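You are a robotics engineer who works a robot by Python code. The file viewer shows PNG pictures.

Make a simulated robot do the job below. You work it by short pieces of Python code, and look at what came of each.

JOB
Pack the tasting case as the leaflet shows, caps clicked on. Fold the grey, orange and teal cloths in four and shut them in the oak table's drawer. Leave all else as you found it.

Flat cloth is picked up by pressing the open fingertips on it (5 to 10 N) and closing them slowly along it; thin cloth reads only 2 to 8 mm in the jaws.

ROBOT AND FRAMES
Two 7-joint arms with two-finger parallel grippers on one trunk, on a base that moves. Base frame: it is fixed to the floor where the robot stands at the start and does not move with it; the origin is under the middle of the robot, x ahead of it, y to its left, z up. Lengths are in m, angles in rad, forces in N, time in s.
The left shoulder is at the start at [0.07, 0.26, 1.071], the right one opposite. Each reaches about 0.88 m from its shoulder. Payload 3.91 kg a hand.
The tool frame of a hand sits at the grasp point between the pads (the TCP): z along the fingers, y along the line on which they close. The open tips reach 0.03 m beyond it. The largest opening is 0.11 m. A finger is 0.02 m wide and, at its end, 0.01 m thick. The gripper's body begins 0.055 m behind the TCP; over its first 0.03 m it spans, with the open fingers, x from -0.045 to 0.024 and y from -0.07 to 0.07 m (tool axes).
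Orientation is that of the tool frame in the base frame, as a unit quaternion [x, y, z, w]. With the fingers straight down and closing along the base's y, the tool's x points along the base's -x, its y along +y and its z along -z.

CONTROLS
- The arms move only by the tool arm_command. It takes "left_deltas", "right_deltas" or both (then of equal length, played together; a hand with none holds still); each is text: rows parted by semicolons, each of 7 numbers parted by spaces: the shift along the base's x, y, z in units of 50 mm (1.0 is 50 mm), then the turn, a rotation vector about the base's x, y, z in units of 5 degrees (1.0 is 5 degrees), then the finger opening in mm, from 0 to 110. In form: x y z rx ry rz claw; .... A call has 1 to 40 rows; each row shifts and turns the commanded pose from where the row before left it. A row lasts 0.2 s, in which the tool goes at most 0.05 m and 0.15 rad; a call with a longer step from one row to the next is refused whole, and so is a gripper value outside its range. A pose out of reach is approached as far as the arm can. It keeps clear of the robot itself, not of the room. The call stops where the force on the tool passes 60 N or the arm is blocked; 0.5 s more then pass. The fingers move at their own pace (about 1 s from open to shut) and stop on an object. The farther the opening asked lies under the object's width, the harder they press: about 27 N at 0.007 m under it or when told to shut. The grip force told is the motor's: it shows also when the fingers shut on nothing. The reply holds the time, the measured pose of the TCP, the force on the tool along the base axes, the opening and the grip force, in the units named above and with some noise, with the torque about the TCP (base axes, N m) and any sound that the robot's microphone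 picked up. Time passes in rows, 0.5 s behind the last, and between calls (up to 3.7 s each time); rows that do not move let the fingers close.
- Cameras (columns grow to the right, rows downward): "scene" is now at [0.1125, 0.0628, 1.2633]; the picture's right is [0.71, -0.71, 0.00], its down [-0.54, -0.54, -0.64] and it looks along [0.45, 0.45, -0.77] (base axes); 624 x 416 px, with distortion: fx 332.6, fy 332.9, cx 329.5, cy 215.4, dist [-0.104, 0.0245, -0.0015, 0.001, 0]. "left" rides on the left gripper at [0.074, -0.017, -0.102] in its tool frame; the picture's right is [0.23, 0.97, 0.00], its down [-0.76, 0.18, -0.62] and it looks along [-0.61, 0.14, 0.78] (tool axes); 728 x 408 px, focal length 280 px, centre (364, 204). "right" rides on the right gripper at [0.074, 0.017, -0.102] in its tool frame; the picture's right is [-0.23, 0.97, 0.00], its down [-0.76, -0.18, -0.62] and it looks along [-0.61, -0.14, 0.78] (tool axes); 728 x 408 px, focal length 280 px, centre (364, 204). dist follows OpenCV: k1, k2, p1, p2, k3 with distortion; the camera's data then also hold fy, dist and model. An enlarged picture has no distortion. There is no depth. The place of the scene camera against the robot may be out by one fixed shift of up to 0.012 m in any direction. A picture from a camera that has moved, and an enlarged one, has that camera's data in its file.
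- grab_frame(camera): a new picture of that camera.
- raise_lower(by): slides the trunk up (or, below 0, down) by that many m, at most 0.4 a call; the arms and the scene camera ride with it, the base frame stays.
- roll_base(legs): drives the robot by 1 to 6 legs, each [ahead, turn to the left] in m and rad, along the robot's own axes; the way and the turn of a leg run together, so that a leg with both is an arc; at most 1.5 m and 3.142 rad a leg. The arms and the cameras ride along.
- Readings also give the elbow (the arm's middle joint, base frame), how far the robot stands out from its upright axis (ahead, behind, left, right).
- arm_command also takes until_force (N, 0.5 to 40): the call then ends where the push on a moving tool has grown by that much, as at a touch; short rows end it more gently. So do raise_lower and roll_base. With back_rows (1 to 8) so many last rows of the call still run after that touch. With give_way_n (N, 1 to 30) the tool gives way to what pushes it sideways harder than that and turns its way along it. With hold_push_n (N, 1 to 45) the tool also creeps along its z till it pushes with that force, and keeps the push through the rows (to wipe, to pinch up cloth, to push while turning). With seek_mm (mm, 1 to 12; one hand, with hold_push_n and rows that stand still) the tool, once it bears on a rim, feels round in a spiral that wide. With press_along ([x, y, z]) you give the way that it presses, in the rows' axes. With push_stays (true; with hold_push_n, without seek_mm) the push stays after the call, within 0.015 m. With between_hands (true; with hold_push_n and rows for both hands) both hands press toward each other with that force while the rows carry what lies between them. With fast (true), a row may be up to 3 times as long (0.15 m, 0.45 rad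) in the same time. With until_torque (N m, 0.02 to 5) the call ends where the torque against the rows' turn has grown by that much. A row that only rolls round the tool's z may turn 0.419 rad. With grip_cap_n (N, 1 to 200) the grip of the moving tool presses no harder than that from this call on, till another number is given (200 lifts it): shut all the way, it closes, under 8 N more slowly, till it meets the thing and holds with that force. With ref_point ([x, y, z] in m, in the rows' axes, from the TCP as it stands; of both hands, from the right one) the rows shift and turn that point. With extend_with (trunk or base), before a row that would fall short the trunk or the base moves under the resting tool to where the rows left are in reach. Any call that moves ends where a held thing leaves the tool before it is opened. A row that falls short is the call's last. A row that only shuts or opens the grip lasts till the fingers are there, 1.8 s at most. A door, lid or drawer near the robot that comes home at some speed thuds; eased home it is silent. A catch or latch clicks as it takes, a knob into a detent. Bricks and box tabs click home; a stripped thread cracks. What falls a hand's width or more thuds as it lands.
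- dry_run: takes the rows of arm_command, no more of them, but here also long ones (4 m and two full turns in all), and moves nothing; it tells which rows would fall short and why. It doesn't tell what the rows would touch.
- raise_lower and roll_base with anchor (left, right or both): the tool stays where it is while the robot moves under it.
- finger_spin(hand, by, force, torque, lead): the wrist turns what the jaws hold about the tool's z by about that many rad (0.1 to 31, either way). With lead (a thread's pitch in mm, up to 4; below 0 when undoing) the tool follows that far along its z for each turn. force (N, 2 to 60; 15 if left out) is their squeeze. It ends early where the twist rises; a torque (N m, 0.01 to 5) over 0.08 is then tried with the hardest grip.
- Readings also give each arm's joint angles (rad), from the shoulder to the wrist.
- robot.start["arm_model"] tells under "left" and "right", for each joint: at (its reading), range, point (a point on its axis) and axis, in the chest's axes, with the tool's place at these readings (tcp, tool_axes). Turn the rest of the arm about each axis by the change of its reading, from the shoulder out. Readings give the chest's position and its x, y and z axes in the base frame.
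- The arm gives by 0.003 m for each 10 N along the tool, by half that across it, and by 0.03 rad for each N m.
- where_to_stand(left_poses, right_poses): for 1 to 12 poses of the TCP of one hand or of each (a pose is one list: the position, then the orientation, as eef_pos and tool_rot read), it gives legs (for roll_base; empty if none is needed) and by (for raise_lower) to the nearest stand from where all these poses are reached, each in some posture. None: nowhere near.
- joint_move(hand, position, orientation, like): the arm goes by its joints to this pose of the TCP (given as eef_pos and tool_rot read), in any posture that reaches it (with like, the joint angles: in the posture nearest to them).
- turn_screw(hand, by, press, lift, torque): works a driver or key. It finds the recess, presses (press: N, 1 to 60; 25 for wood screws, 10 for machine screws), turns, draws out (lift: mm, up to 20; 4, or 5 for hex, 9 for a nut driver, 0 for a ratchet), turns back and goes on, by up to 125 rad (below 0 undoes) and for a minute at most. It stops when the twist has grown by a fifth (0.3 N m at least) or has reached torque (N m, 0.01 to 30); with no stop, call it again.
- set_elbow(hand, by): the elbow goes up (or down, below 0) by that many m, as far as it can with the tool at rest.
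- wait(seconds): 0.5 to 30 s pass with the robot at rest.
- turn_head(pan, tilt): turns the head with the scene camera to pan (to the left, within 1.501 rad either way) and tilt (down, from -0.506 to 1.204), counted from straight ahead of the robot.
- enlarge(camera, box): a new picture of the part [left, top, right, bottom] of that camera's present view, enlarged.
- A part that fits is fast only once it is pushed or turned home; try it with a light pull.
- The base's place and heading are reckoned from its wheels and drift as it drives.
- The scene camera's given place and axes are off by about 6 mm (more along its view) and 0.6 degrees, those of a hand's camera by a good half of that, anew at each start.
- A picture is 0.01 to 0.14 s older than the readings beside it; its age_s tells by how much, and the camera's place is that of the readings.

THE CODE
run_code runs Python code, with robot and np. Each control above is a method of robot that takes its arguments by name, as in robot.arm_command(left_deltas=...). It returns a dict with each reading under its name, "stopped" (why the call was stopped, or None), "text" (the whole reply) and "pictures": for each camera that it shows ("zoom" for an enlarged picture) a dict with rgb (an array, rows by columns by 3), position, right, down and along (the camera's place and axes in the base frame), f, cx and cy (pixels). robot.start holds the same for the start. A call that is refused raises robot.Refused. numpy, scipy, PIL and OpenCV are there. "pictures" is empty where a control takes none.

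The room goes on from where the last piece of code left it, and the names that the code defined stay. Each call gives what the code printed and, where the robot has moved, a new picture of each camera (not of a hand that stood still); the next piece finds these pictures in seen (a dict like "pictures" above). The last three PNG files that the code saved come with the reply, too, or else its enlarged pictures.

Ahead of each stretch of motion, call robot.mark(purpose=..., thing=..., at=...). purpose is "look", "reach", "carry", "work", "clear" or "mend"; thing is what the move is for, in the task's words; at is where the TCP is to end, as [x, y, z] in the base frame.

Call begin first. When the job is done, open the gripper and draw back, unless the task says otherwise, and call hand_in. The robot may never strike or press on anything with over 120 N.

Request:
begin()

```text
The code runs in /workdir/runs/start0.
clock: 0.0
left_eef_pos: [0.3665, 0.4998, 0.9743]
left_tool_rot: [0.0, 1.0, -0.001, 0.0]
left_ft_force: [0.0, 0.0, 0.0]
left_ft_torque: [0.0, 0.0, 0.0]
left_gripper_width: 0.1099
left_grasp_force: 0.1
left_joint angles: [-0.143, 2.224, 0.119, 2.101, -1.162, 0.518, 2.299]
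left_elbow: [0.134, 0.559, 1.297]
right_eef_pos: [0.3103, 0.063, 0.9596]
right_tool_rot: [0.0, 1.0, 0.0, 0.0]
right_ft_force: [0.0, 0.0, 0.0]
right_ft_torque: [0.0, 0.0, 0.0]
right_gripper_width: 0.1099
right_grasp_force: 0.0
right_joint angles: [2.248, -0.164, -1.644, 2.033, -1.073, 0.503, -2.41]
right_elbow: [0.358, -0.168, 1.3]
trunk travel left (down, up): [-0.581, 0.359]
robot x, y, heading: [0.0007, -0.0001, -0.001]
stands out: [0.44, 0.28, 0.64, 0.32]
chest position: [0.0001, 0.0003, 1.0708]
chest axes: [[1.0, 0.0, -0.0001], [0.0, 1.0, -0.0003], [0.0001, 0.0003, 1.0]]
head pan, tilt: [0.785, 0.876]
at 0 s; pictures: scene, right, left
```

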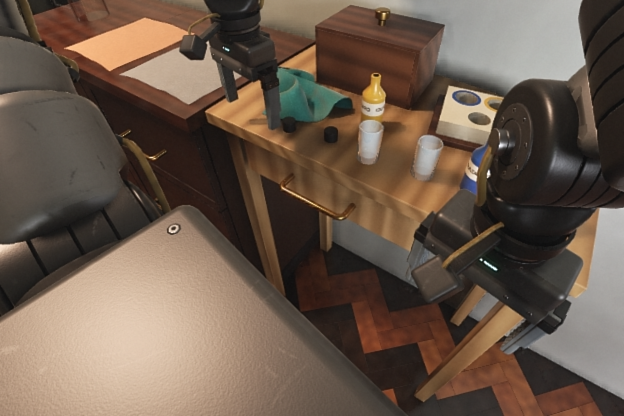

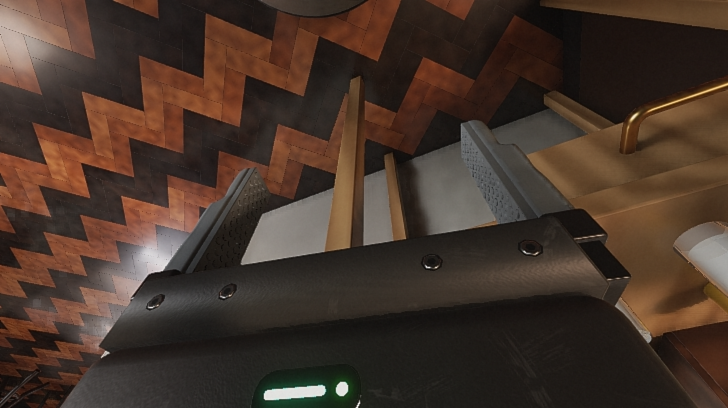

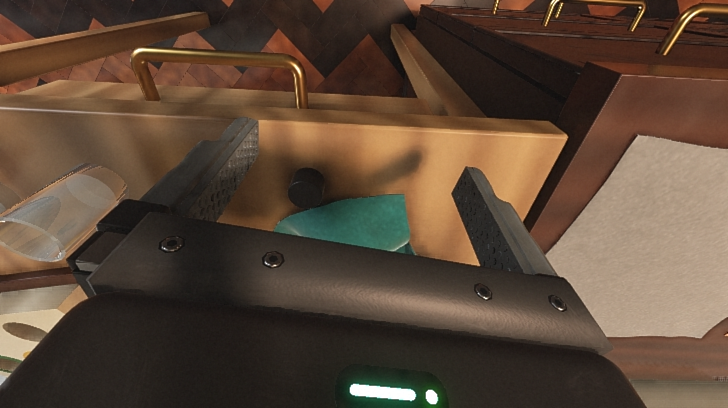

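```python
import numpy as np, cv2
from PIL import Image
print(robot.start.keys())
for k,v in robot.start.items():
    if k not in ('pictures','text'): print(k, v)
for c,p in robot.start['pictures'].items():
    print(c, {k:v for k,v in p.items() if k!='rgb'})
z=robot.enlarge(camera='scene', box=[260,0,520,200])
print(z['text'])
print({k:v for k,v in z['pictures']['zoom'].items() if k!='rgb'})
z=robot.enlarge(camera='scene', box=[40,0,300,150])
```

```text
dict_keys(['stopped', 'text', 'clock', 'left_eef_pos', 'left_tool_rot', 'left_ft_force', 'left_ft_torque', 'left_gripper_width', 'left_grasp_force', 'left_joint angles', 'left_elbow', 'right_eef_pos', 'right_tool_rot', 'right_ft_force', 'right_ft_torque', 'right_gripper_width', 'right_grasp_force', 'right_joint angles', 'right_elbow', 'trunk travel left (down, up)', 'robot x, y, heading', 'stands out', 'chest position', 'chest axes', 'head pan, tilt', 'pictures', 'arm_model'])
stopped None
clock 0.0
left_eef_pos [0.3665, 0.4998, 0.9743]
left_tool_rot [0.0, 1.0, -0.001, 0.0]
left_ft_force [0.0, 0.0, 0.0]
left_ft_torque [0.0, 0.0, 0.0]
left_gripper_width 0.1099
left_grasp_force 0.1
left_joint angles [-0.143, 2.224, 0.119, 2.101, -1.162, 0.518, 2.299]
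left_elbow [0.134, 0.559, 1.297]
right_eef_pos [0.3103, 0.063, 0.9596]
right_tool_rot [0.0, 1.0, 0.0, 0.0]
right_ft_force [0.0, 0.0, 0.0]
right_ft_torque [0.0, 0.0, 0.0]
right_gripper_width 0.1099
right_grasp_force 0.0
right_joint angles [2.248, -0.164, -1.644, 2.033, -1.073, 0.503, -2.41]
right_elbow [0.358, -0.168, 1.3]
trunk travel left (down, up) [-0.581, 0.359]
robot x, y, heading [0.0007, -0.0001, -0.001]
stands out [0.44, 0.28, 0.64, 0.32]
chest position [0.0001, 0.0003, 1.0708]
chest axes [[1.0, 0.0, -0.0001], [0.0, 1.0, -0.0003], [0.0001, 0.0003, 1.0]]
head pan, tilt [0.785, 0.876]
arm_model {'left': {'at': [-0.14294, 2.22355, 0.11851, 2.10085, -1.16152, 0.51766, 2.29842], 'range': [[-1.15192, 2.96706], [-0.40143, 2.56563], [-2.56563, 2.56563], [0.03491, 2.51327], [-1.46608, 1.46608], [-2.00713, 2.00713], [-3.00197, 3.00197]], 'point': [[0.0699, 0.1875, 0.0001], [0.0699, 0.2599, 0.0002], [0.0797, 0.35, 0.0684], [0.1335, 0.5582, 0.2262], [0.3407, 0.4707, 0.1613], [0.3663, 0.4994, 0.094], [0.3662, 0.4993, 0.039]], 'axis': [[0.0, -1.0, -0.0003], [0.9898, 0.0, -0.1423], [-0.0864, -0.7942, -0.6014], [0.0048, 0.6034, -0.7975], [-0.5782, -0.649, -0.4945], [-0.7466, 0.6653, -0.0002], [0.0001, 0.0004, 1.0]], 'slides': [False, False, False, False, False, False, False], 'tcp': [0.3662, 0.4993, -0.096], 'tool_axes': [[-1.0, 0.0002, 0.0001], [0.0002, 1.0, -0.0004], [-0.0001, -0.0004, -1.0]]}, 'right': {'at': [2.24781, -0.16424, -1.6441, 2.03296, -1.07373, 0.50318, -2.41047], 'range': [[-1.15192, 2.96706], [-0.40143, 2.56563], [-2.56563, 2.56563], [0.03491, 2.51327], [-1.46608, 1.46608], [-2.00713, 2.00713], [-3.00197, 3.00197]], 'point': [[0.0699, -0.1881, 0.0], [0.0699, -0.2604, 0.0], [0.1572, -0.2419, 0.0702], [0.3583, -0.1681, 0.229], [0.2821, 0.0375, 0.1469], [0.31, 0.0625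, 0.079], [0.31, 0.0624, 0.024]], 'axis': [[0.0, -1.0, -0.0003], [0.6265, 0.0002, -0.7794], [0.7689, 0.1633, 0.6181], [-0.6342, 0.0721, 0.7698], [0.652, 0.585, 0.4824], [-0.6676, 0.7445, -0.0004], [0.0004, -0.0001, -1.0]], 'slides': [False, False, False, False, False, False, False], 'tcp': [0.31, 0.0624, -0.111], 'tool_axes': [[-1.0, 0.0001, -0.0004], [0.0001, 1.0, -0.0001], [0.0004, -0.0001, -1.0]]}}
scene {'position': array([0.1125, 0.0628, 1.2633]), 'right': array([ 7.074e-01, -7.068e-01,  1.000e-04]), 'down': array([-0.5433, -0.5438, -0.6396]), 'along': array([ 0.4522,  0.4524, -0.7687]), 'f': 332.6, 'cx': 329.5, 'cy': 215.4, 'fy': 332.9, 'dist': array([-0.104 ,  0.0245, -0.0015,  0.001 ,  0.    ]), 'model': 'radial', 'age_s': 0.013}
right {'position': array([0.2351, 0.0808, 1.0617]), 'right': array([2.287e-01, 9.735e-01, 2.000e-04]), 'down': array([ 0.7608, -0.1789,  0.6238]), 'along': array([ 0.6074, -0.1425, -0.7816]), 'f': 280.1, 'cx': 364.0, 'cy': 204.0, 'age_s': 0.04}
left {'position': array([0.2929, 0.4833, 1.0764]), 'right': array([-2.257e-01,  9.742e-01, -4.000e-04]), 'down': array([0.7619, 0.1768, 0.6232]), 'along': array([ 0.6072,  0.1402, -0.7821]), 'f': 280.1, 'cx': 364.0, 'cy': 204.0, 'age_s': 0.021}
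1.93 times; it has an f, cx and cy of its own
{'position': array([0.1125, 0.0628, 1.2633]), 'right': array([ 7.074e-01, -7.068e-01,  1.000e-04]), 'down': array([-0.5433, -0.5438, -0.6396]), 'along': array([ 0.4522,  0.4524, -0.7687]), 'f': 640.5, 'cx': 185.7, 'cy': 443.5, 'age_s': 0.013}
at 0 s; pictures: 002_zoom.png, 003_zoom.png
```

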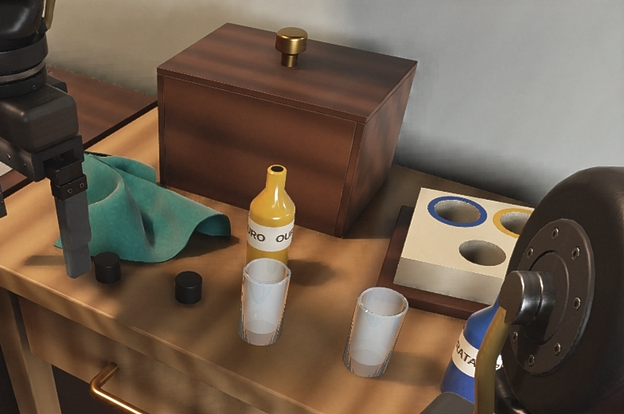

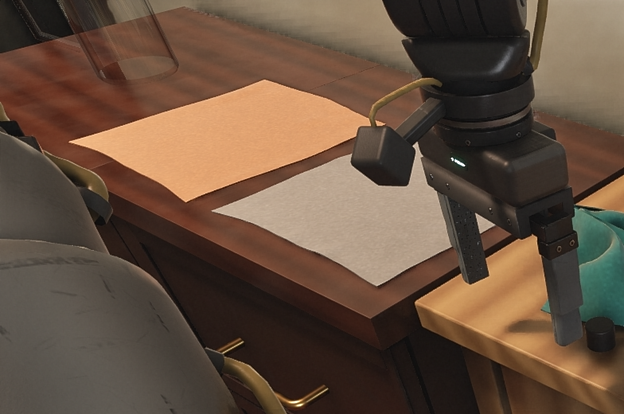

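```python
import os, pickle
from scipy.spatial.transform import Rotation as R
def ray(p,u,v):
    if 'dist' in p and p.get('dist') is not None and np.any(np.array(p['dist'])!=0):
        K=np.array([[p['f'],0,p['cx']],[0,p.get('fy',p['f']),p['cy']],[0,0,1.]])
        xy=cv2.undistortPointsIter(np.array([[[u,v]]],float),K,np.array(p['dist'],float),None,None,(3,50,1e-9))[0,0]
    else:
        xy=np.array([(u-p['cx'])/p['f'],(v-p['cy'])/p.get('fy',p['f'])])
    d=xy[0]*np.array(p['right'])+xy[1]*np.array(p['down'])+np.array(p['along'])
    return np.array(p['position'],float), d/np.linalg.norm(d)
def onz(p,u,v,z):
    o,d=ray(p,u,v); return o+d*(z-o[2])/d[2]
def proj(p,X):
    X=np.array(X,float); q=X-np.array(p['position'])
    x=q@np.array(p['right']); y=q@np.array(p['down']); z=q@np.array(p['along'])
    x=x/z;y=y/z
    if 'dist' in p and p.get('dist') is not None:
        k1,k2,p1,p2,k3=p['dist']; r2=x*x+y*y
        f=1+k1*r2+k2*r2*r2+k3*r2**3
        x,y=x*f+2*p1*x*y+p2*(r2+2*x*x), y*f+p1*(r2+2*y*y)+2*p2*x*y
    return np.stack([p['f']*x+p['cx'], p.get('fy',p['f'])*y+p['cy']],-1)
def tri(*obs):
    A=np.zeros((3,3));b=np.zeros(3);rs=[]
    for p,u,v in obs:
        o,d=ray(p,u,v); M=np.eye(3)-np.outer(d,d); A+=M;b+=M@o; rs.append((o,M))
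    X=np.linalg.solve(A,b)
    return X,[round(float(np.linalg.norm(M@(X-o))),4) for o,M in rs]
np.set_printoptions(precision=4,suppress=True,linewidth=160)
P={}
P['s0']=robot.start['pictures']['scene'];P['l0']=robot.start['pictures']['left'];P['r0']=robot.start['pictures']['right']
def save(img,name,scale=1):
    if isinstance(img,dict): img=img['rgb']
    im=Image.fromarray(np.asarray(img).astype(np.uint8))
    if scale!=1: im=im.resize((int(im.width*scale),int(im.height*scale)),Image.LANCZOS)
    im.save(name)
def crop(p,box,scale,name):
    l,t,r,b=box
    im=Image.fromarray(p['rgb'][t:b,l:r]).resize(((r-l)*scale,(b-t)*scale),Image.BICUBIC); im.save(name)
robot.mark(purpose='look',thing='leaflet and table',at=[0.3103,0.063,0.9596])
r=robot.turn_head(pan=0.2,tilt=0.6)
print(r['text'])
```

```text
clock: 1.4
left_eef_pos: [0.3665, 0.4998, 0.9743]
left_tool_rot: [0.0, 1.0, -0.001, 0.0]
left_ft_force: [0.0, -0.2, -0.1]
left_ft_torque: [0.02, -0.01, 0.0]
left_gripper_width: 0.1099
left_grasp_force: 0.0
left_joint angles: [-0.143, 2.224, 0.119, 2.101, -1.162, 0.518, 2.299]
left_elbow: [0.134, 0.559, 1.297]
right_eef_pos: [0.3103, 0.0629, 0.9596]
right_tool_rot: [0.0, 1.0, 0.0, 0.0]
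right_ft_force: [0.1, 0.0, -0.2]
right_ft_torque: [0.01, 0.01, 0.0]
right_gripper_width: 0.1099
right_grasp_force: 0.2
right_joint angles: [2.248, -0.164, -1.644, 2.033, -1.073, 0.503, -2.41]
right_elbow: [0.358, -0.168, 1.3]
trunk travel left (down, up): [-0.581, 0.359]
robot x, y, heading: [0.0007, -0.0001, -0.001]
stands out: [0.44, 0.28, 0.64, 0.32]
chest position: [0.0001, 0.0003, 1.0708]
chest axes: [[1.0, 0.0, -0.0001], [0.0, 1.0, -0.0003], [0.0001, 0.0003, 1.0]]
head pan, tilt: [0.202, 0.602]
at 1 s; pictures: scene
```

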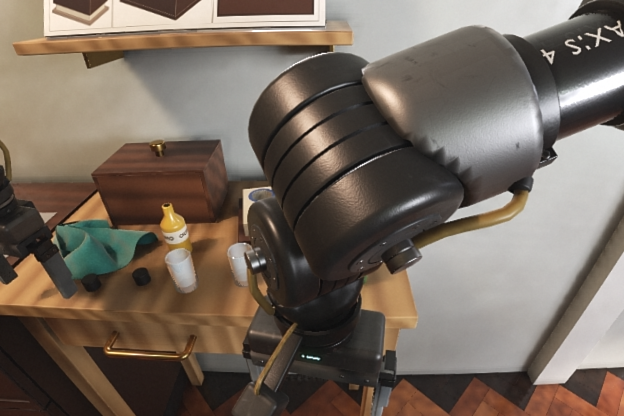

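```python
P['s1']=seen['scene']
r=robot.turn_head(pan=0.55,tilt=0.1)
P['s2']=robot.grab_frame(camera='scene')['pictures']['scene']
```

```text
at 3 s; pictures: scene
```

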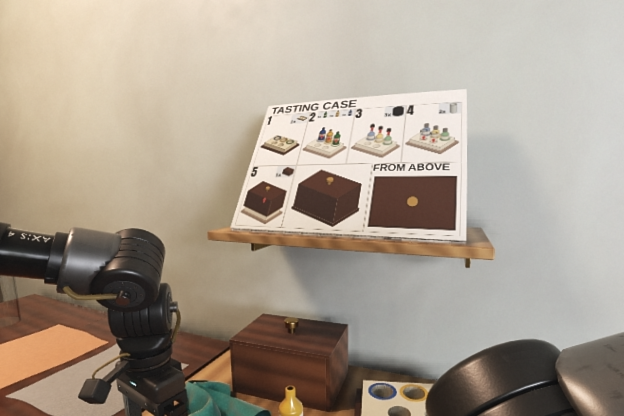

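```python
a=robot.enlarge(camera='scene', box=[225,80,480,250])
b=robot.enlarge(camera='scene', box=[250,100,355,170])
c=robot.enlarge(camera='scene', box=[350,95,465,170])
```

```text
at 3 s; pictures: 009_zoom.png, 010_zoom.png, 011_zoom.png
```

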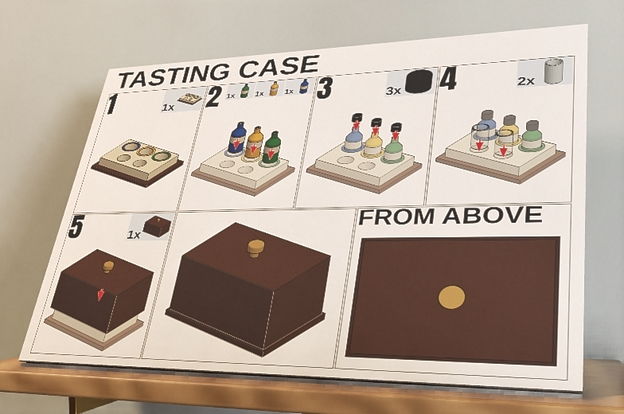

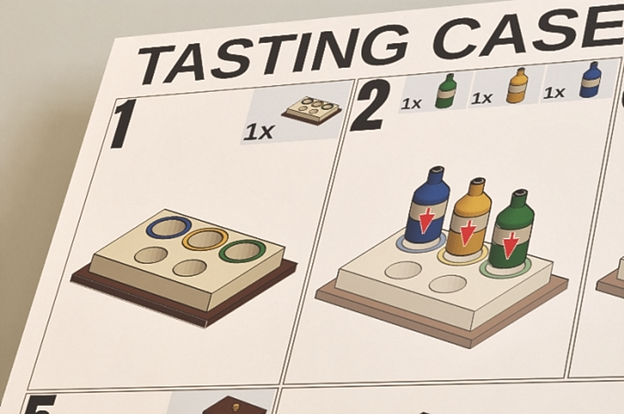

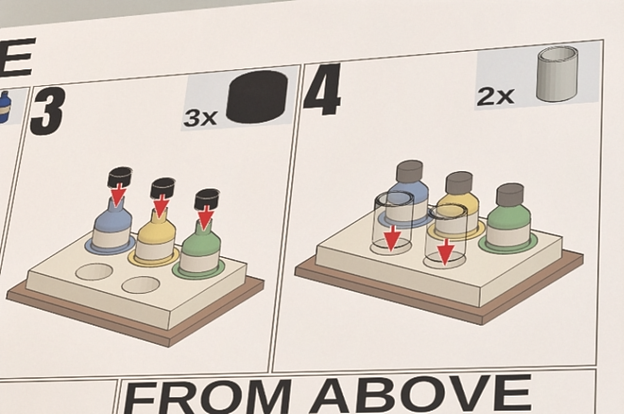

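```python
d=robot.enlarge(camera='scene', box=[230,155,370,240])
print('cap',tri((P['s0'],289,124),(P['l0'],307,187)))
print('corner',tri((P['s0'],206,112),(P['l0'],567,135)))
print('cap s0 s1',tri((P['s0'],289,124),(P['s1'],92,283)))
for n in ['s0','s1','s2']: print(P[n]['position'])
crop(P['l0'],(400,0,728,408),3,'a.png')
crop(P['l0'],(0,0,400,408),3,'b.png')
```

```text
cap (array([0.4152, 0.4695, 0.9137]), [0.0015, 0.0015])
corner (array([0.3398, 0.6326, 0.9027]), [0.0007, 0.0007])
cap s0 s1 (array([0.4491, 0.5128, 0.8764]), [0.0008, 0.0008])
[0.1125 0.0628 1.2633]
[0.1512 0.0211 1.2898]
[0.1439 0.0577 1.3443]
at 3 s; pictures: a.png, b.png
```

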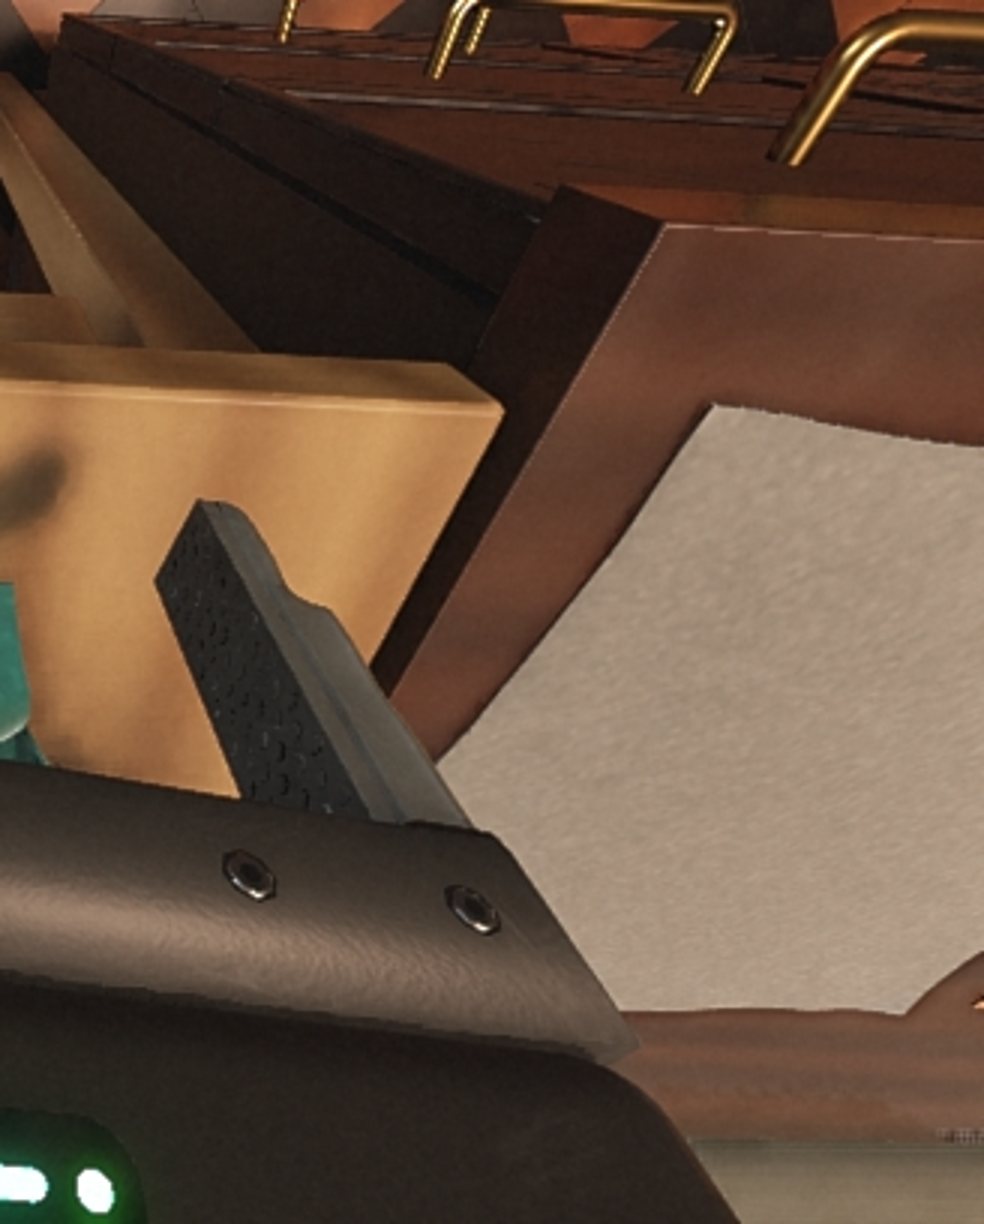

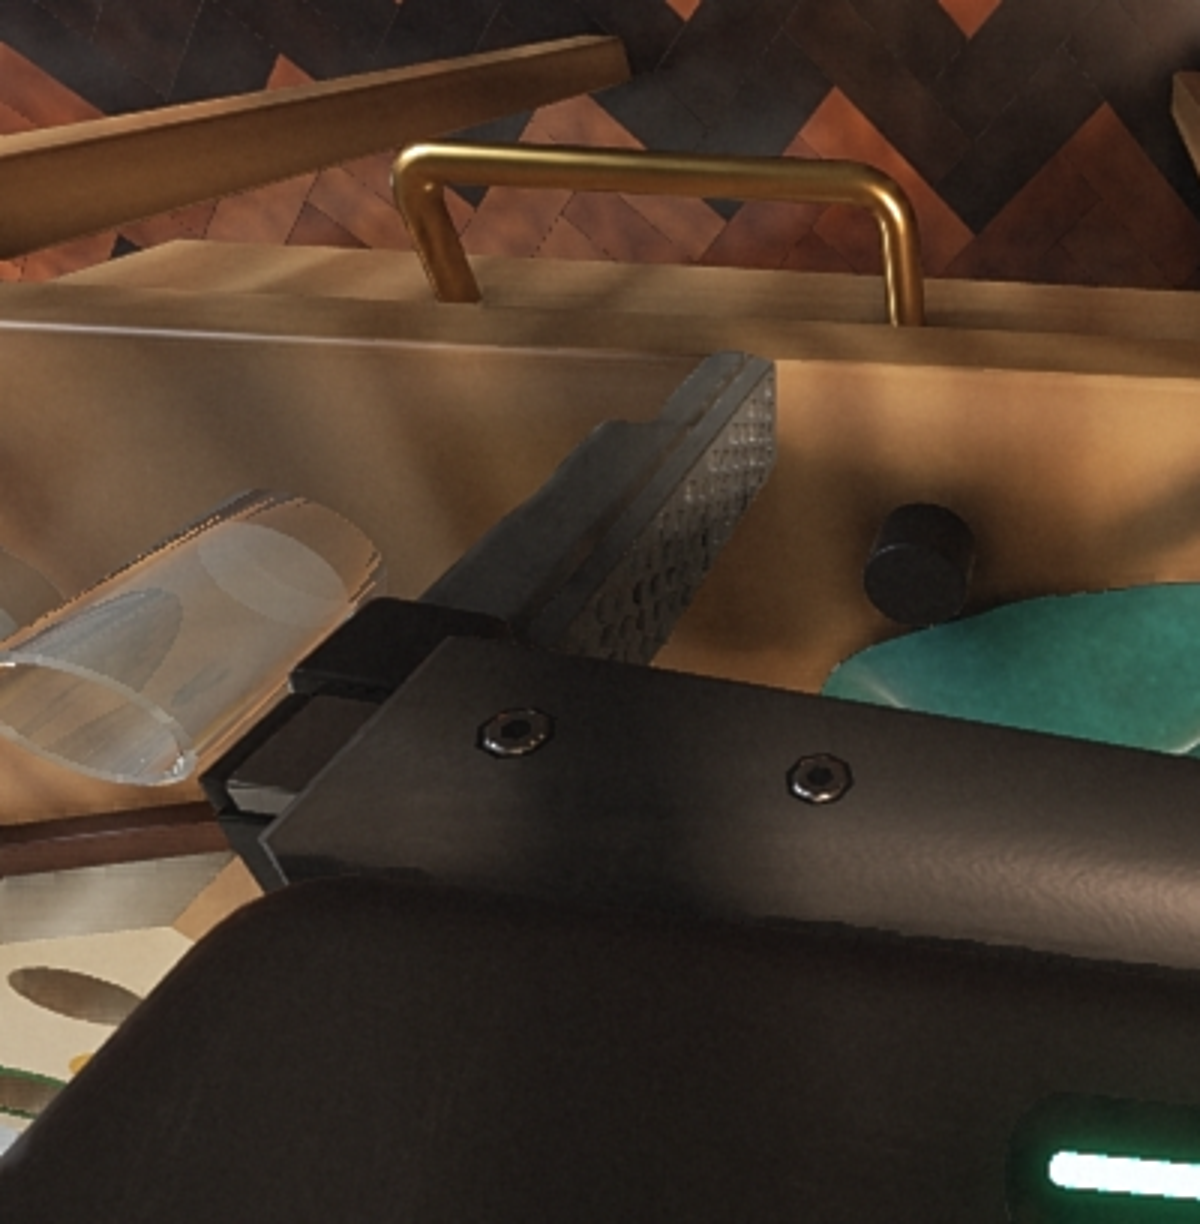

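```python
s0=P['s0'];s1=P['s1'];l0=P['l0']
for n,(u,v) in dict(tblFL=(206,112),tblBL=(315,44),cap2=(331,139),glass1=(368,160),glass2=(423,176),yel=(372,119),blue=(470,192),cover_fl=(316,81),cover_fr=(410,110),greyA=(188,104),greyB=(119,74),greyC=(222,87),orA=(109,70),orB=(66,48),orC=(145,18),orD=(188,32),cabC=(188,117)).items():
    print(n,onz(s0,u,v,0.902))
for n,(u,v) in dict(tblFR=(417,316),tblF=(0,306),tblF2=(200,313),tblBL=(97,191)).items():
    print(n,onz(s1,u,v,0.902))
print('cab corner',tri((s0,188,117),(l0,621,75)))
print('grey corner',tri((s0,188,104),(l0,637,135)))
print('handle L',tri((s0,281,186),(l0,300,60)), 'R',tri((s0,339,218),(l0,136,55)))
print('leaflet shelf',tri((s1,352,33),(P['s2'],494,250)),tri((s1,13,44),(P['s2'],208,233)))
```

```text
tblFL [0.3397 0.6342 0.902 ]
tblBL [0.7054 0.7095 0.902 ]
cap2 [0.4502 0.397  0.902 ]
glass1 [0.4537 0.3145 0.902 ]
glass2 [0.4869 0.2281 0.902 ]
yel [0.5484 0.3858 0.902 ]
blue [0.5098 0.1564 0.902 ]
cover_fl [0.573  0.5654 0.902 ]
cover_fr [0.6259 0.3537 0.902 ]
greyA [0.3292 0.6886 0.902 ]
greyB [0.2784 0.9429 0.902 ]
greyC [0.4152 0.6946 0.902 ]
orA [0.2688 0.9858 0.902 ]
orB [0.231  1.2342 0.902 ]
orC [0.4852 1.2675 0.902 ]
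orD [0.5194 1.0425 0.902 ]
cabC [0.3058 0.6456 0.902 ]
tblFR [ 0.478  -0.0413  0.902 ]
tblF [0.3503 0.5943 0.902 ]
tblF2 [0.4179 0.27   0.902 ]
tblBL [0.6924 0.7117 0.902 ]
cab corner (array([0.3005, 0.6299, 0.9118]), [0.0001, 0.0001])
grey corner (array([0.3265, 0.673 , 0.909 ]), [0.0029, 0.0029])
handle L (array([0.3584, 0.4416, 0.8169]), [0.0027, 0.0027]) R (array([0.3825, 0.3095, 0.8173]), [0.0001, 0.0001])
leaflet shelf (array([0.6934, 0.0981, 1.2415]), [0.0001, 0.0001]) (array([0.5606, 0.5908, 1.2461]), [0.0003, 0.0003])
at 3 s; pictures: none, as the robot has not moved
```

```python
S={}
def upd(r):
    for k,v in r.items():
        if k not in('pictures','text'): S[k]=v
    return r
upd(r)
def pos(h): return np.array(S[h+'_eef_pos'],float)
def rot(h): return R.from_quat(S[h+'_tool_rot'])
DOWN=R.from_quat([0,1,0,0])
def down(yaw=0,pitch=0,roll=0):
    # yaw about base z (deg); pitch>0: fingers lean forward (point toward +x of yawed frame)
    return R.from_euler('z',yaw,degrees=True)*R.from_euler('x',roll,degrees=True)*R.from_euler('y',-pitch,degrees=True)*DOWN
GRIP={'left':110.,'right':110.}
def brief(r):
    out=[f"t={r.get('clock')} stopped={r.get('stopped')}"]
    for h in('left','right'):
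        if h+'_eef_pos' in r:
            M=R.from_quat(r[h+'_tool_rot']).as_matrix()
            out.append(f" {h}: p={r[h+'_eef_pos']} z={M[:,2].round(3)} y={M[:,1].round(3)} F={r[h+'_ft_force']} T={r[h+'_ft_torque']} w={r[h+'_gripper_width']} g={r[h+'_grasp_force']} elb={r[h+'_elbow']}")
    known=('clock','left_','right_','trunk travel','robot x','stands out','chest ','head pan')
    for l in r['text'].split('\n'):
        if not l.startswith(known): out.append('  | '+l)
    print('\n'.join(out))
def path(h,wps,step=0.04,rstep=0.12,n=None,start=None,ease=True):
    """wps: list of (pos,rot|None,grip|None). returns list of (pos,rot,grip) samples"""
    p0,r0,g0=start if start is not None else (pos(h),rot(h),GRIP[h])
    Ps=[np.array(p0,float)];Rs=[r0];Gs=[g0]
    for w in wps:
        w=list(w)+[None]*(3-len(w))
        Ps.append(Ps[-1] if w[0] is None else np.array(w[0],float));Rs.append(Rs[-1] if w[1] is None else w[1]);Gs.append(Gs[-1] if w[2] is None else w[2])
    L=[max(np.linalg.norm(Ps[i+1]-Ps[i])/step,(Rs[i+1]*Rs[i].inv()).magnitude()/rstep,1e-6) for i in range(len(wps))]
    C=np.r_[0,np.cumsum(L)];T=C[-1]
    if n is None: n=int(np.ceil(T))+(2 if ease and T>1.5 else 0)
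    n=max(n,1)
    w=np.ones(n)
    if ease and n>=4: w[0]=0.5;w[-1]=0.35;w[-2]=0.75
    s=np.cumsum(w)/w.sum()*T
    out=[]
    for x in s:
        i=min(np.searchsorted(C,x-1e-9,side='right')-1,len(L)-1);i=max(i,0);f=min((x-C[i])/L[i],1)
        out.append((Ps[i]+f*(Ps[i+1]-Ps[i]),R.from_rotvec(f*(Rs[i+1]*Rs[i].inv()).as_rotvec())*Rs[i],Gs[i]+f*(Gs[i+1]-Gs[i])))
    out[-1]=(Ps[-1],Rs[-1],Gs[-1])
    return out
def rows(h,samples,start=None):
    p,r=(pos(h),rot(h)) if start is None else start[:2]
    o=[]
    for q,rr,g in samples:
        d=(q-p)/0.05;w=(rr*r.inv()).as_rotvec()/np.radians(5)
        o.append(' '.join(f'{x:.4f}' for x in (*d,*w))+f' {g:.1f}');p,r=q,rr
    return '; '.join(o)
def play(sam,show=True,**kw):
    n=max(len(v) for v in sam.values())
    sam={h:v+[v[-1]]*(n-len(v)) for h,v in sam.items()}
    r=robot.arm_command(**{h+'_deltas':rows(h,v) for h,v in sam.items()},**kw)
    upd(r)
    for h,v in sam.items(): GRIP[h]=v[-1][2]
    if show: brief(r)
    return r
def go(h,wps,step=0.04,rstep=0.12,n=None,ease=True,show=True,hold=0,**kw):
    s=path(h,wps,step,rstep,n,ease=ease)
    return play({h:s+[s[-1]]*hold},show,**kw)
def dry(h,wps,**kw):
    r=robot.dry_run(**{h+'_deltas':rows(h,path(h,wps,**kw))});print(r['text']);return r
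def snap(c): return robot.grab_frame(camera=c)['pictures'][c]
def zoom(c,box): return robot.enlarge(camera=c,box=[int(x) for x in box])['pictures']['zoom']
dry('right',[((0.36,-0.22,1.10),down(12))])
robot.mark(purpose='look',thing='bottles and case on the oak table',at=[0.36,-0.22,1.10])
go('right',[((0.31,0.0,1.02),down(3)),((0.36,-0.22,1.10),down(12))])
upd(robot.turn_head(pan=0.42,tilt=0.66))
```

```text
right hand would fall short: row 8, 9, 10 (row 8: joint 7 at its end (1 is at the shoulder); short by 0.023 m and 0.017 rad; another posture of the arm reaches the last pose; with extend_with the robot looks for a place from which the rows are in reach)
t=5.3 stopped=None
 left: p=[0.3661, 0.4998, 0.9744] z=[ 0.    -0.002 -1.   ] y=[ 0.     1.    -0.002] F=[-0.2, -0.1, -0.1] T=[0.02, -0.02, 0.0] w=0.1099 g=0.0 elb=[0.134, 0.559, 1.297]
 right: p=[0.346, -0.1618, 1.0791] z=[ 0.  0. -1.] y=[-0.163  0.987  0.   ] F=[0.0, 0.1, 0.4] T=[-0.01, 0.01, 0.0] w=0.1099 g=0.0 elb=[0.247, -0.402, 1.376]
  | right hand out of reach, approached as far as the arm can: row 9 (row 9: joint 7 at its end (1 is at the shoulder); short by 0.027 m and 0.017 rad)
  | right joints allow a turn about the tool's z of: [5.934, 0.0]
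at 7 s; pictures: scene, right
```

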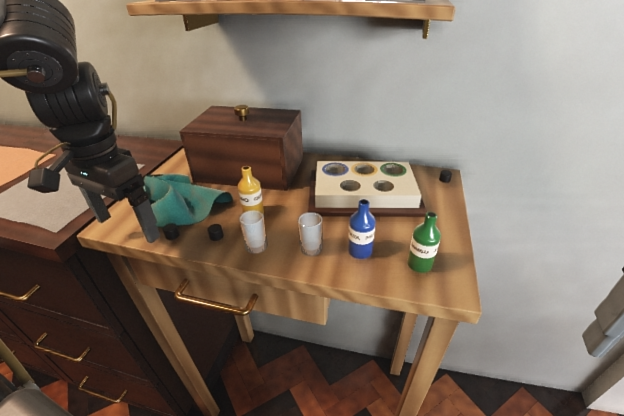

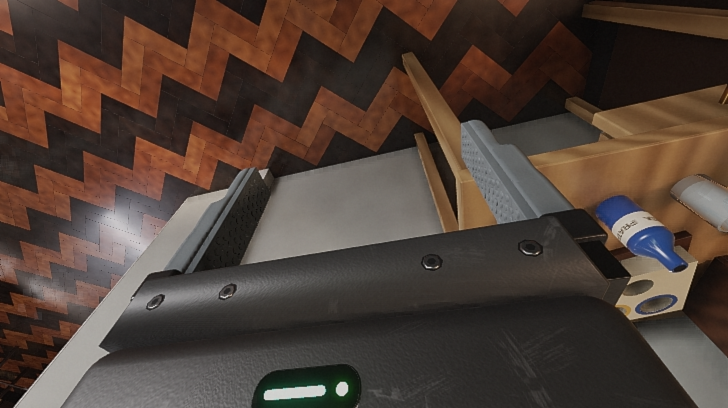

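```python
P['s3']=seen['scene'];P['r3']=seen['right']
P['z3a']=zoom('scene',[295,140,475,260]);P['z3b']=zoom('scene',[130,95,330,260]);P['z3c']=zoom('scene',[300,185,470,290])
for k in('z3a','z3b','z3c'): print(k,P[k]['rgb'].shape,P[k]['f'],P[k]['cx'],P[k]['cy'],P[k]['position'])
print(S['right_joint angles'],S['chest position'])
```

```text
z3a (414, 624, 3) 1122.6 119.3 259.6 [0.1419 0.0413 1.2839]
z3b (414, 624, 3) 796.3 562.8 302.1 [0.1419 0.0413 1.2839]
z3c (414, 624, 3) 1195.9 106.9 124.7 [0.1419 0.0413 1.2839]
[2.644, 0.459, -1.904, 2.258, -1.045, 0.838, -3.011] [0.0001, 0.0001, 1.071]
at 7 s; pictures: 017_zoom.png, 018_zoom.png, 019_zoom.png
```

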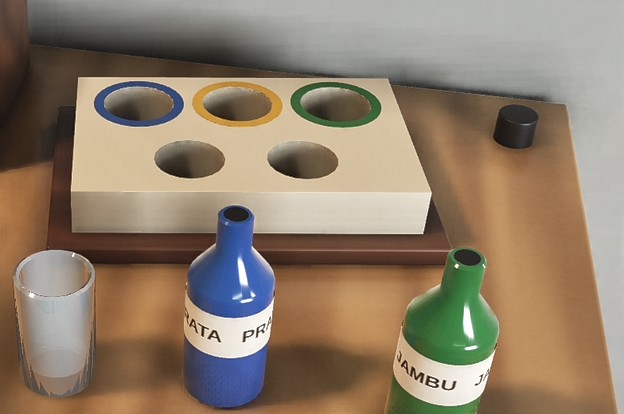

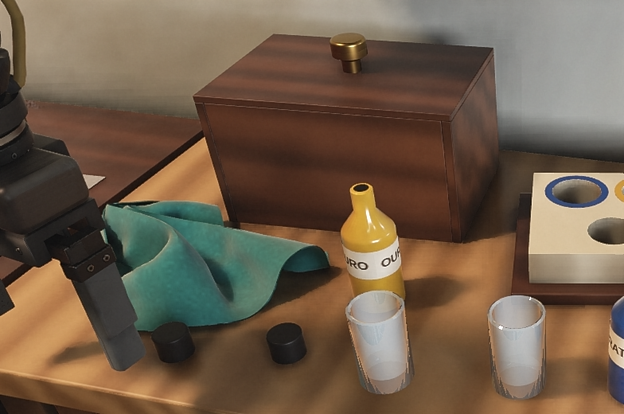

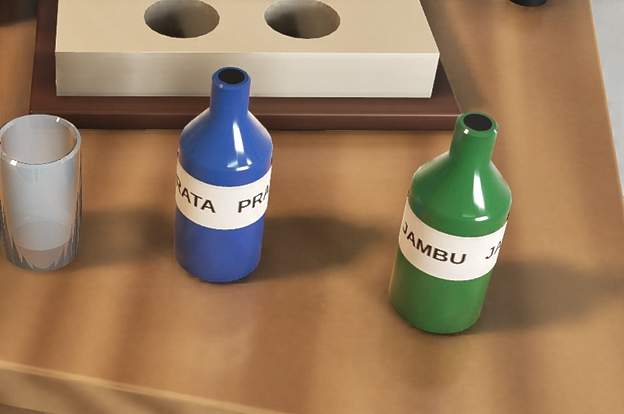

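```python
P['zr3']=zoom('right',[578,160,728,330])
print(P['zr3']['rgb'].shape)
AM=robot.start['arm_model']
def fk(h,q,full=False):
    m=AM[h];Rm=np.eye(3);t=np.zeros(3);pts=[];axs=[]
    for i in range(7):
        a=np.array(m['axis'][i]);a=a/np.linalg.norm(a);p=np.array(m['point'][i])
        pts.append(Rm@p+t);axs.append(Rm@a)
        Ri=R.from_rotvec(a*(q[i]-m['at'][i])).as_matrix()
        t=Rm@(p-Ri@p)+t;Rm=Rm@Ri
    T=Rm@np.array(m['tcp'])+t;A=Rm@np.array(m['tool_axes']).T
    if full: return T,A,np.array(pts),np.array(axs)
    return T,A
T,A=fk('right',S['right_joint angles']);print(T+S['chest position'],A)
```

```text
(408, 728, 3)
[ 0.3464 -0.1618  1.0789] [[-0.9865 -0.1639  0.0002]
 [-0.1639  0.9865 -0.0001]
 [-0.0002 -0.0001 -1.    ]]
at 7 s; pictures: 020_zoom.png
```

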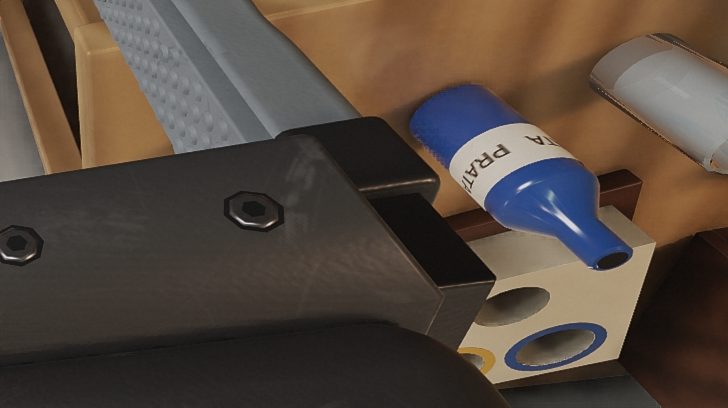

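```python
za,zb,zc,zr=P['z3a'],P['z3b'],P['z3c'],P['zr3']
print('blue top',tri((za,236,213),(zr,612,260)))
print('blue ring',tri((za,139,103),(zr,556,347)))
print('glass hole L',tri((za,189,159),(zr,511,306)))
print('foam FL top',tri((za,71,192),(zr,656,242)))
print('foam BL top',tri((za,78,78),(zr,618,358)))
print('base FL top',tri((za,47,250),(zr,643,180)))
for z in (0.94,0.945,0.95):
  print(z)
  for n,(u,v) in dict(blue=(139,103),yel=(238,104),green=(336,104),gL=(189,159),gR=(303,160),FL=(71,192),FR=(432,193),BL=(78,78),BR=(387,79)).items(): print('  ',n,onz(za,u,v,z))
```

```text
blue top (array([0.5295, 0.1591, 0.9945]), [0.0024, 0.0024])
blue ring (array([0.7012, 0.2785, 0.9336]), [0.0005, 0.0005])
glass hole L (array([0.6557, 0.2277, 0.932 ]), [0.0011, 0.0011])
foam FL top (array([0.5958, 0.2739, 0.9336]), [0.001, 0.001])
foam BL top (array([0.7174, 0.328 , 0.9328]), [0.0004, 0.0004])
base FL top (array([0.5765, 0.2802, 0.9047]), [0.0013, 0.0013])
0.94
   blue [0.692  0.2745 0.94  ]
   yel [0.7155 0.2191 0.94  ]
   green [0.7398 0.1648 0.94  ]
   gL [0.6459 0.2239 0.94  ]
   gR [0.6712 0.1649 0.94  ]
   FL [0.5892 0.2702 0.94  ]
   FR [0.6681 0.0918 0.94  ]
   BL [0.705  0.3219 0.94  ]
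   BR [0.7833 0.1439 0.94  ]
0.945
   blue [0.684  0.2711 0.945 ]
   yel [0.7071 0.2166 0.945 ]
   green [0.7311 0.163  0.945 ]
   gL [0.6386 0.2213 0.945 ]
   gR [0.6635 0.1631 0.945 ]
   FL [0.5827 0.2669 0.945 ]
   FR [0.6604 0.0911 0.945 ]
   BL [0.6968 0.3179 0.945 ]
   BR [0.774  0.1425 0.945 ]
0.95
   blue [0.676  0.2677 0.95  ]
   yel [0.6988 0.214  0.95  ]
   green [0.7224 0.1612 0.95  ]
   gL [0.6313 0.2186 0.95  ]
   gR [0.6558 0.1613 0.95  ]
   FL [0.5762 0.2635 0.95  ]
   FR [0.6528 0.0903 0.95  ]
   BL [0.6886 0.3138 0.95  ]
   BR [0.7647 0.141  0.95  ]
at 7 s; pictures: none, as the robot has not moved
```

```python
P['z3d']=zoom('scene',[340,0,490,100]);P['z3e']=zoom('scene',[110,0,260,100]);P['z3f']=zoom('scene',[200,280,500,416])
crop(P['s2'],(200,200,510,290),4,'a.png')
crop(P['s1'],(0,0,370,90),4,'b.png')
crop(P['s3'],(110,0,480,60),4,'c.png')
```

```text
at 7 s; pictures: a.png, b.png, c.png
```

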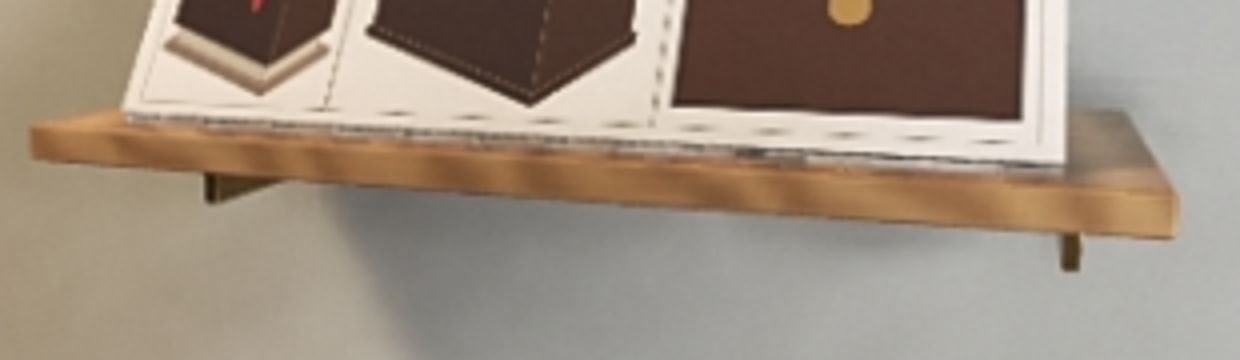

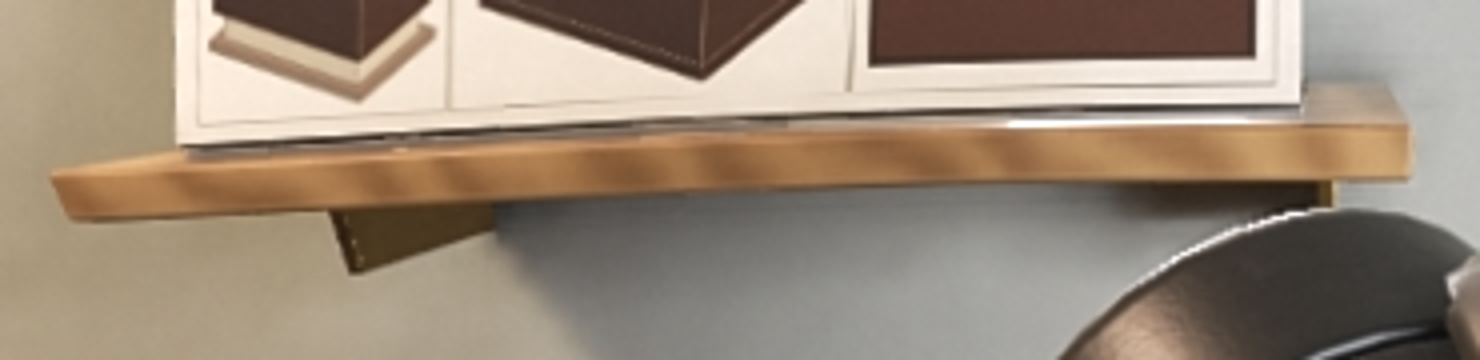

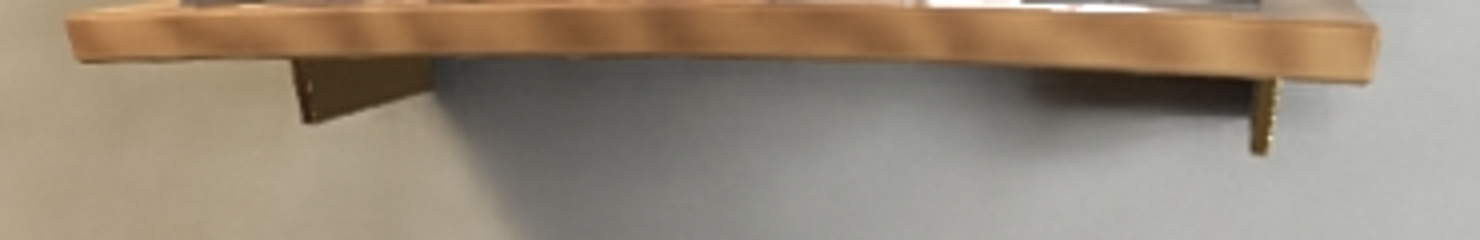

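```python
s1,s2,s3=P['s1'],P['s2'],P['s3']
TH=np.radians(11.5);U=np.array([np.cos(TH),np.sin(TH),0]);V=np.array([-np.sin(TH),np.cos(TH),0])
def uv(X): X=np.array(X);return np.array([X@U,X@V,X[2]])
def xy(u,v,z): return u*U+v*V+np.array([0,0,z])
def c4(x,y,ox,oy): return (ox+x/4-0.5,oy+y/4-0.5)
for n,o in dict(R_low=((s2,*c4(1177,238,200,200)),(s1,*c4(1410,180,0,0)),(s3,*c4(1372,83,110,0))),
   L_low=((s2,*c4(32,158,200,200)),(s1,*c4(72,222,0,0)),(s3,*c4(78,63,110,0))),
   L_top=((s2,*c4(30,128,200,200)),(s1,*c4(52,171,0,0)),(s3,*c4(66,13,110,0))),
   R_back=((s2,*c4(1125,110,200,200)),(s1,*c4(1388,83,0,0))),
   brL=((s2,*c4(212,204,200,200)),(s1,*c4(355,274,0,0)),(s3,*c4(310,125,110,0))),
   brR=((s2,*c4(1070,271,200,200)),(s3,*c4(1260,156,110,0)))).items():
    X,e=tri(*o);print(n,X,uv(X),e)
for n,(u,v) in dict(FR=(481,316),BR=(460,170),FL=(78,238),cap3=(445,180)).items(): X=onz(s3,u,v,0.895);print(n,X,uv(X))
for u,v in((330,339),(500,385),(600,410)): print('wall',uv(onz(s3,u,v,0)))
for X in([0.7012,0.2785,0.9336],[0.752,0.168,0.93],[0.5295,0.1591,0.9945]):print(uv(X))
```

```text
R_low [0.7083 0.099  1.224 ] [ 0.7138 -0.0442  1.224 ] [0.0005, 0.0008, 0.0005]
L_low [0.5858 0.6263 1.2271] [0.6989 0.4969 1.2271] [0.0001, 0.0003, 0.0003]
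L_top [0.5682 0.6021 1.2476] [0.6769 0.4768 1.2476] [0.0012, 0.0011, 0.0002]
R_back [0.9535 0.1481 1.2435] [ 0.9639 -0.0449  1.2435] [0.0001, 0.0001]
brL [0.699  0.6098 1.1848] [0.8065 0.4582 1.1848] [0.0007, 0.0007, 0.0007]
brR [0.8336 0.1564 1.1756] [ 0.8481 -0.0129  1.1756] [0.0002, 0.0002]
FR [ 0.4753 -0.042   0.895 ] [ 0.4574 -0.1359  0.895 ]
BR [0.8826 0.0362 0.895 ] [ 0.872  -0.1405  0.895 ]
FL [0.3449 0.6425 0.895 ] [0.4661 0.5608 0.895 ]
cap3 [0.8215 0.0624 0.895 ] [ 0.8174 -0.1026  0.895 ]
wall [0.9142 0.1819 0.    ]
wall [ 0.8463 -0.5158  0.    ]
wall [ 0.8099 -0.8857  0.    ]
[0.7426 0.1331 0.9336]
[0.7704 0.0147 0.93  ]
[0.5506 0.0503 0.9945]
at 7 s; pictures: none, as the robot has not moved
```

```python
from scipy.optimize import least_squares
def top(yaw,pitch):
    # camera on the upper side, fingers lean forward by pitch toward heading yaw
    return down(yaw,pitch)*R.from_euler('z',180,degrees=True)
def ik(h,p,r,base=(0,0,0),cz=1.071,q0=None,tries=1,w=0.0):
    m=AM[h];lo,hi=np.array(m['range']).T
    B=R.from_euler('z',base[2]);pl=B.inv().apply(np.array(p)-np.array([base[0],base[1],cz]));rl=B.inv()*r
    res=[]
    rng=np.random.default_rng(0)
    for t in range(tries):
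        qi=np.array(q0) if (q0 is not None and t==0) else lo+(hi-lo)*(0.2+0.6*rng.random(7))
        qi=np.clip(qi,lo+1e-3,hi-1e-3)
        def f(q):
            T,A=fk(h,q)
            return np.r_[(T-pl)*100,(R.from_matrix(A)*rl.inv()).as_rotvec()*30,0.05*((q-(lo+hi)/2)/((hi-lo)/2))**3*2,w*(q-qi)]
        s=least_squares(f,qi,bounds=(lo,hi),max_nfev=60)
        e=np.linalg.norm(s.fun[:6]);marg=np.min(np.minimum(s.x-lo,hi-s.x))
        T,A,pts,_=fk(h,s.x,True)
        res.append((e>0.1,-marg,e,s.x,B.apply(pts)+np.array([base[0],base[1],cz])))
    res.sort(key=lambda x:(x[0],x[1]))
    return res[0]
def rep(n,h,p,r,**k):
    bad,mm,e,q,pts=ik(h,p,r,**k);print(f'{n:12s}{h[0]} err={e:.2f} marg={-mm:.2f} q={q.round(2)} elbow={pts[3].round(2)}')
qL=[0.5,1.2,-0.5,1.5,0,0,0];qR=[0.8,0.8,-0.5,1.5,0,0,0]
for base,cz in(((0,0,0),1.071),((0.10,0.01,0.2),1.071),((0.10,0.01,0.2),1.22)):
    print(base,cz)
    for n,h,p,yaw in(('yel','left',(0.555,0.39,0.96),10),('yelhole','left',(0.727,0.224,0.98),-10),('cap1','left',(0.42,0.475,0.92),20),('cap2','left',(0.455,0.40,0.92),10),('glass1','left',(0.46,0.32,0.95),0),('blue','left',(0.53,0.16,0.96),-15),
      ('green','right',(0.55,0.05,0.96),40),('blue','right',(0.53,0.16,0.96),50),('greenhole','right',(0.752,0.168,0.98),45),('bluehole','right',(0.70,0.279,0.98),55),('cap3','right',(0.82,0.062,0.92),25)):
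        rep(n,h,p,top(yaw,45),base=base,cz=cz,q0=qL if h=='left' else qR,tries=3)
```

```text
(0, 0, 0) 1.071
yel         l err=0.00 marg=0.24 q=[ 2.18  1.   -2.05  2.19 -1.22 -0.47 -0.28] elbow=[0.26 0.56 1.19]
yelhole     l err=0.00 marg=0.52 q=[ 1.93  0.56 -1.84  1.52 -0.95 -0.25 -0.8 ] elbow=[0.39 0.43 1.18]
cap1        l err=0.01 marg=0.00 q=[-0.27  2.31 -0.2   2.51 -0.49 -0.7  -0.3 ] elbow=[0.16 0.54 1.31]
cap2        l err=0.07 marg=0.00 q=[-0.47  2.57 -0.11  2.51 -0.22 -0.73 -0.32] elbow=[0.24 0.47 1.34]
glass1      l err=1.93 marg=0.00 q=[ 2.54  0.77 -2.57  2.51 -0.86 -0.53 -0.12] elbow=[0.25 0.51 1.29]
blue        l err=0.00 marg=0.19 q=[ 2.16  0.51 -2.    2.32 -1.08 -0.49 -0.08] elbow=[0.36 0.42 1.25]
green       r err=0.00 marg=0.51 q=[ 1.94  0.19 -1.74  1.92 -0.96 -0.38 -0.55] elbow=[ 0.42 -0.3   1.2 ]
blue        r err=0.00 marg=0.37 q=[ 1.88 -0.04 -1.66  1.7  -0.93 -0.32 -0.71] elbow=[ 0.43 -0.22  1.18]
greenhole   r err=0.00 marg=0.00 q=[ 1.84 -0.4  -2.26  0.46 -0.49  0.52 -0.9 ] elbow=[ 0.4  -0.09  1.14]
bluehole    r err=3.90 marg=0.00 q=[ 1.84 -0.4  -1.94  0.66 -0.58  0.28 -1.12] elbow=[ 0.4  -0.09  1.15]
cap3        r err=0.00 marg=0.10 q=[ 1.42 -0.3  -0.38  0.32 -0.45 -0.86 -2.6 ] elbow=[ 0.43 -0.14  1.05]
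(0.1, 0.01, 0.2) 1.071
yel         l err=0.00 marg=0.12 q=[ 2.24  0.77 -2.1   2.39 -1.17 -0.49 -0.05] elbow=[0.3  0.56 1.24]
yelhole     l err=0.00 marg=0.47 q=[ 1.95  0.39 -1.79  1.73 -1.   -0.32 -0.62] elbow=[0.43 0.46 1.2 ]
cap1        l err=4.22 marg=0.00 q=[-0.4   2.57 -0.29  2.51 -0.02 -0.62 -0.51] elbow=[0.22 0.52 1.35]
cap2        l err=5.05 marg=0.00 q=[ 2.45  0.83 -2.57  2.51 -0.81 -0.58 -0.22] elbow=[0.25 0.58 1.26]
glass1      l err=6.14 marg=0.00 q=[ 2.56  0.51 -2.57  2.51 -0.62 -0.45 -0.12] elbow=[0.29 0.49 1.34]
blue        l err=0.00 marg=0.04 q=[ 2.28  0.19 -1.99  2.48 -1.02 -0.53  0.21] elbow=[0.4  0.38 1.31]
green       r err=0.00 marg=0.05 q=[ 2.27  0.18 -1.97  2.46 -1.02 -0.53  0.18] elbow=[ 0.52 -0.21  1.3 ]
blue        r err=0.00 marg=0.30 q=[ 2.14  0.02 -1.82  2.21 -1.01 -0.46 -0.04] elbow=[ 0.53 -0.15  1.27]
greenhole   r err=0.00 marg=0.52 q=[ 1.86  0.18 -1.68  1.48 -0.95 -0.24 -0.86] elbow=[ 0.58 -0.2   1.17]
bluehole    r err=0.00 marg=0.35 q=[ 1.83 -0.06 -1.63  1.29 -0.93 -0.19 -0.97] elbow=[ 0.57 -0.11  1.16]
cap3        r err=0.00 marg=0.47 q=[ 1.75  0.32 -1.72  1.47 -1.   -0.44 -0.73] elbow=[ 0.59 -0.25  1.13]
(0.1, 0.01, 0.2) 1.22
yel         l err=0.00 marg=0.21 q=[ 1.69  0.82 -1.98  2.3  -1.09 -0.92 -0.26] elbow=[0.34 0.59 1.24]
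yelhole     l err=0.00 marg=0.61 q=[ 1.57  0.42 -1.73  1.71 -0.86 -0.61 -0.84] elbow=[0.44 0.47 1.22]
cap1        l err=0.00 marg=0.00 q=[ 1.25  1.33 -1.73  2.51 -0.84 -1.14 -0.67] elbow=[0.16 0.65 1.18]
cap2        l err=0.01 marg=0.00 q=[ 1.74  0.95 -2.41  2.51 -0.59 -1.23 -0.56] elbow=[0.29 0.61 1.24]
glass1      l err=2.82 marg=0.00 q=[ 1.87  0.62 -2.57  2.51 -0.41 -1.19 -0.52] elbow=[0.38 0.54 1.29]
blue        l err=0.00 marg=0.13 q=[ 1.86  0.06 -2.2   2.38 -1.09 -0.98  0.22] elbow=[0.48 0.35 1.31]
green       r err=0.00 marg=0.14 q=[ 1.84  0.07 -2.16  2.37 -1.08 -0.97  0.16] elbow=[ 0.58 -0.16  1.3 ]
blue        r err=0.00 marg=0.38 q=[ 1.69 -0.01 -1.92  2.13 -1.06 -0.85 -0.21] elbow=[ 0.58 -0.12  1.26]
greenhole   r err=0.00 marg=0.60 q=[ 1.54  0.2  -1.69  1.46 -0.78 -0.47 -1.06] elbow=[ 0.6  -0.2   1.21]
bluehole    r err=0.00 marg=0.37 q=[ 1.41 -0.04 -1.47  1.26 -0.85 -0.5  -1.31] elbow=[ 0.58 -0.11  1.16]
cap3        r err=0.00 marg=0.67 q=[ 1.32  0.34 -1.49  1.38 -0.8  -0.71 -1.13] elbow=[ 0.59 -0.26  1.13]
at 7 s; pictures: none, as the robot has not moved
```

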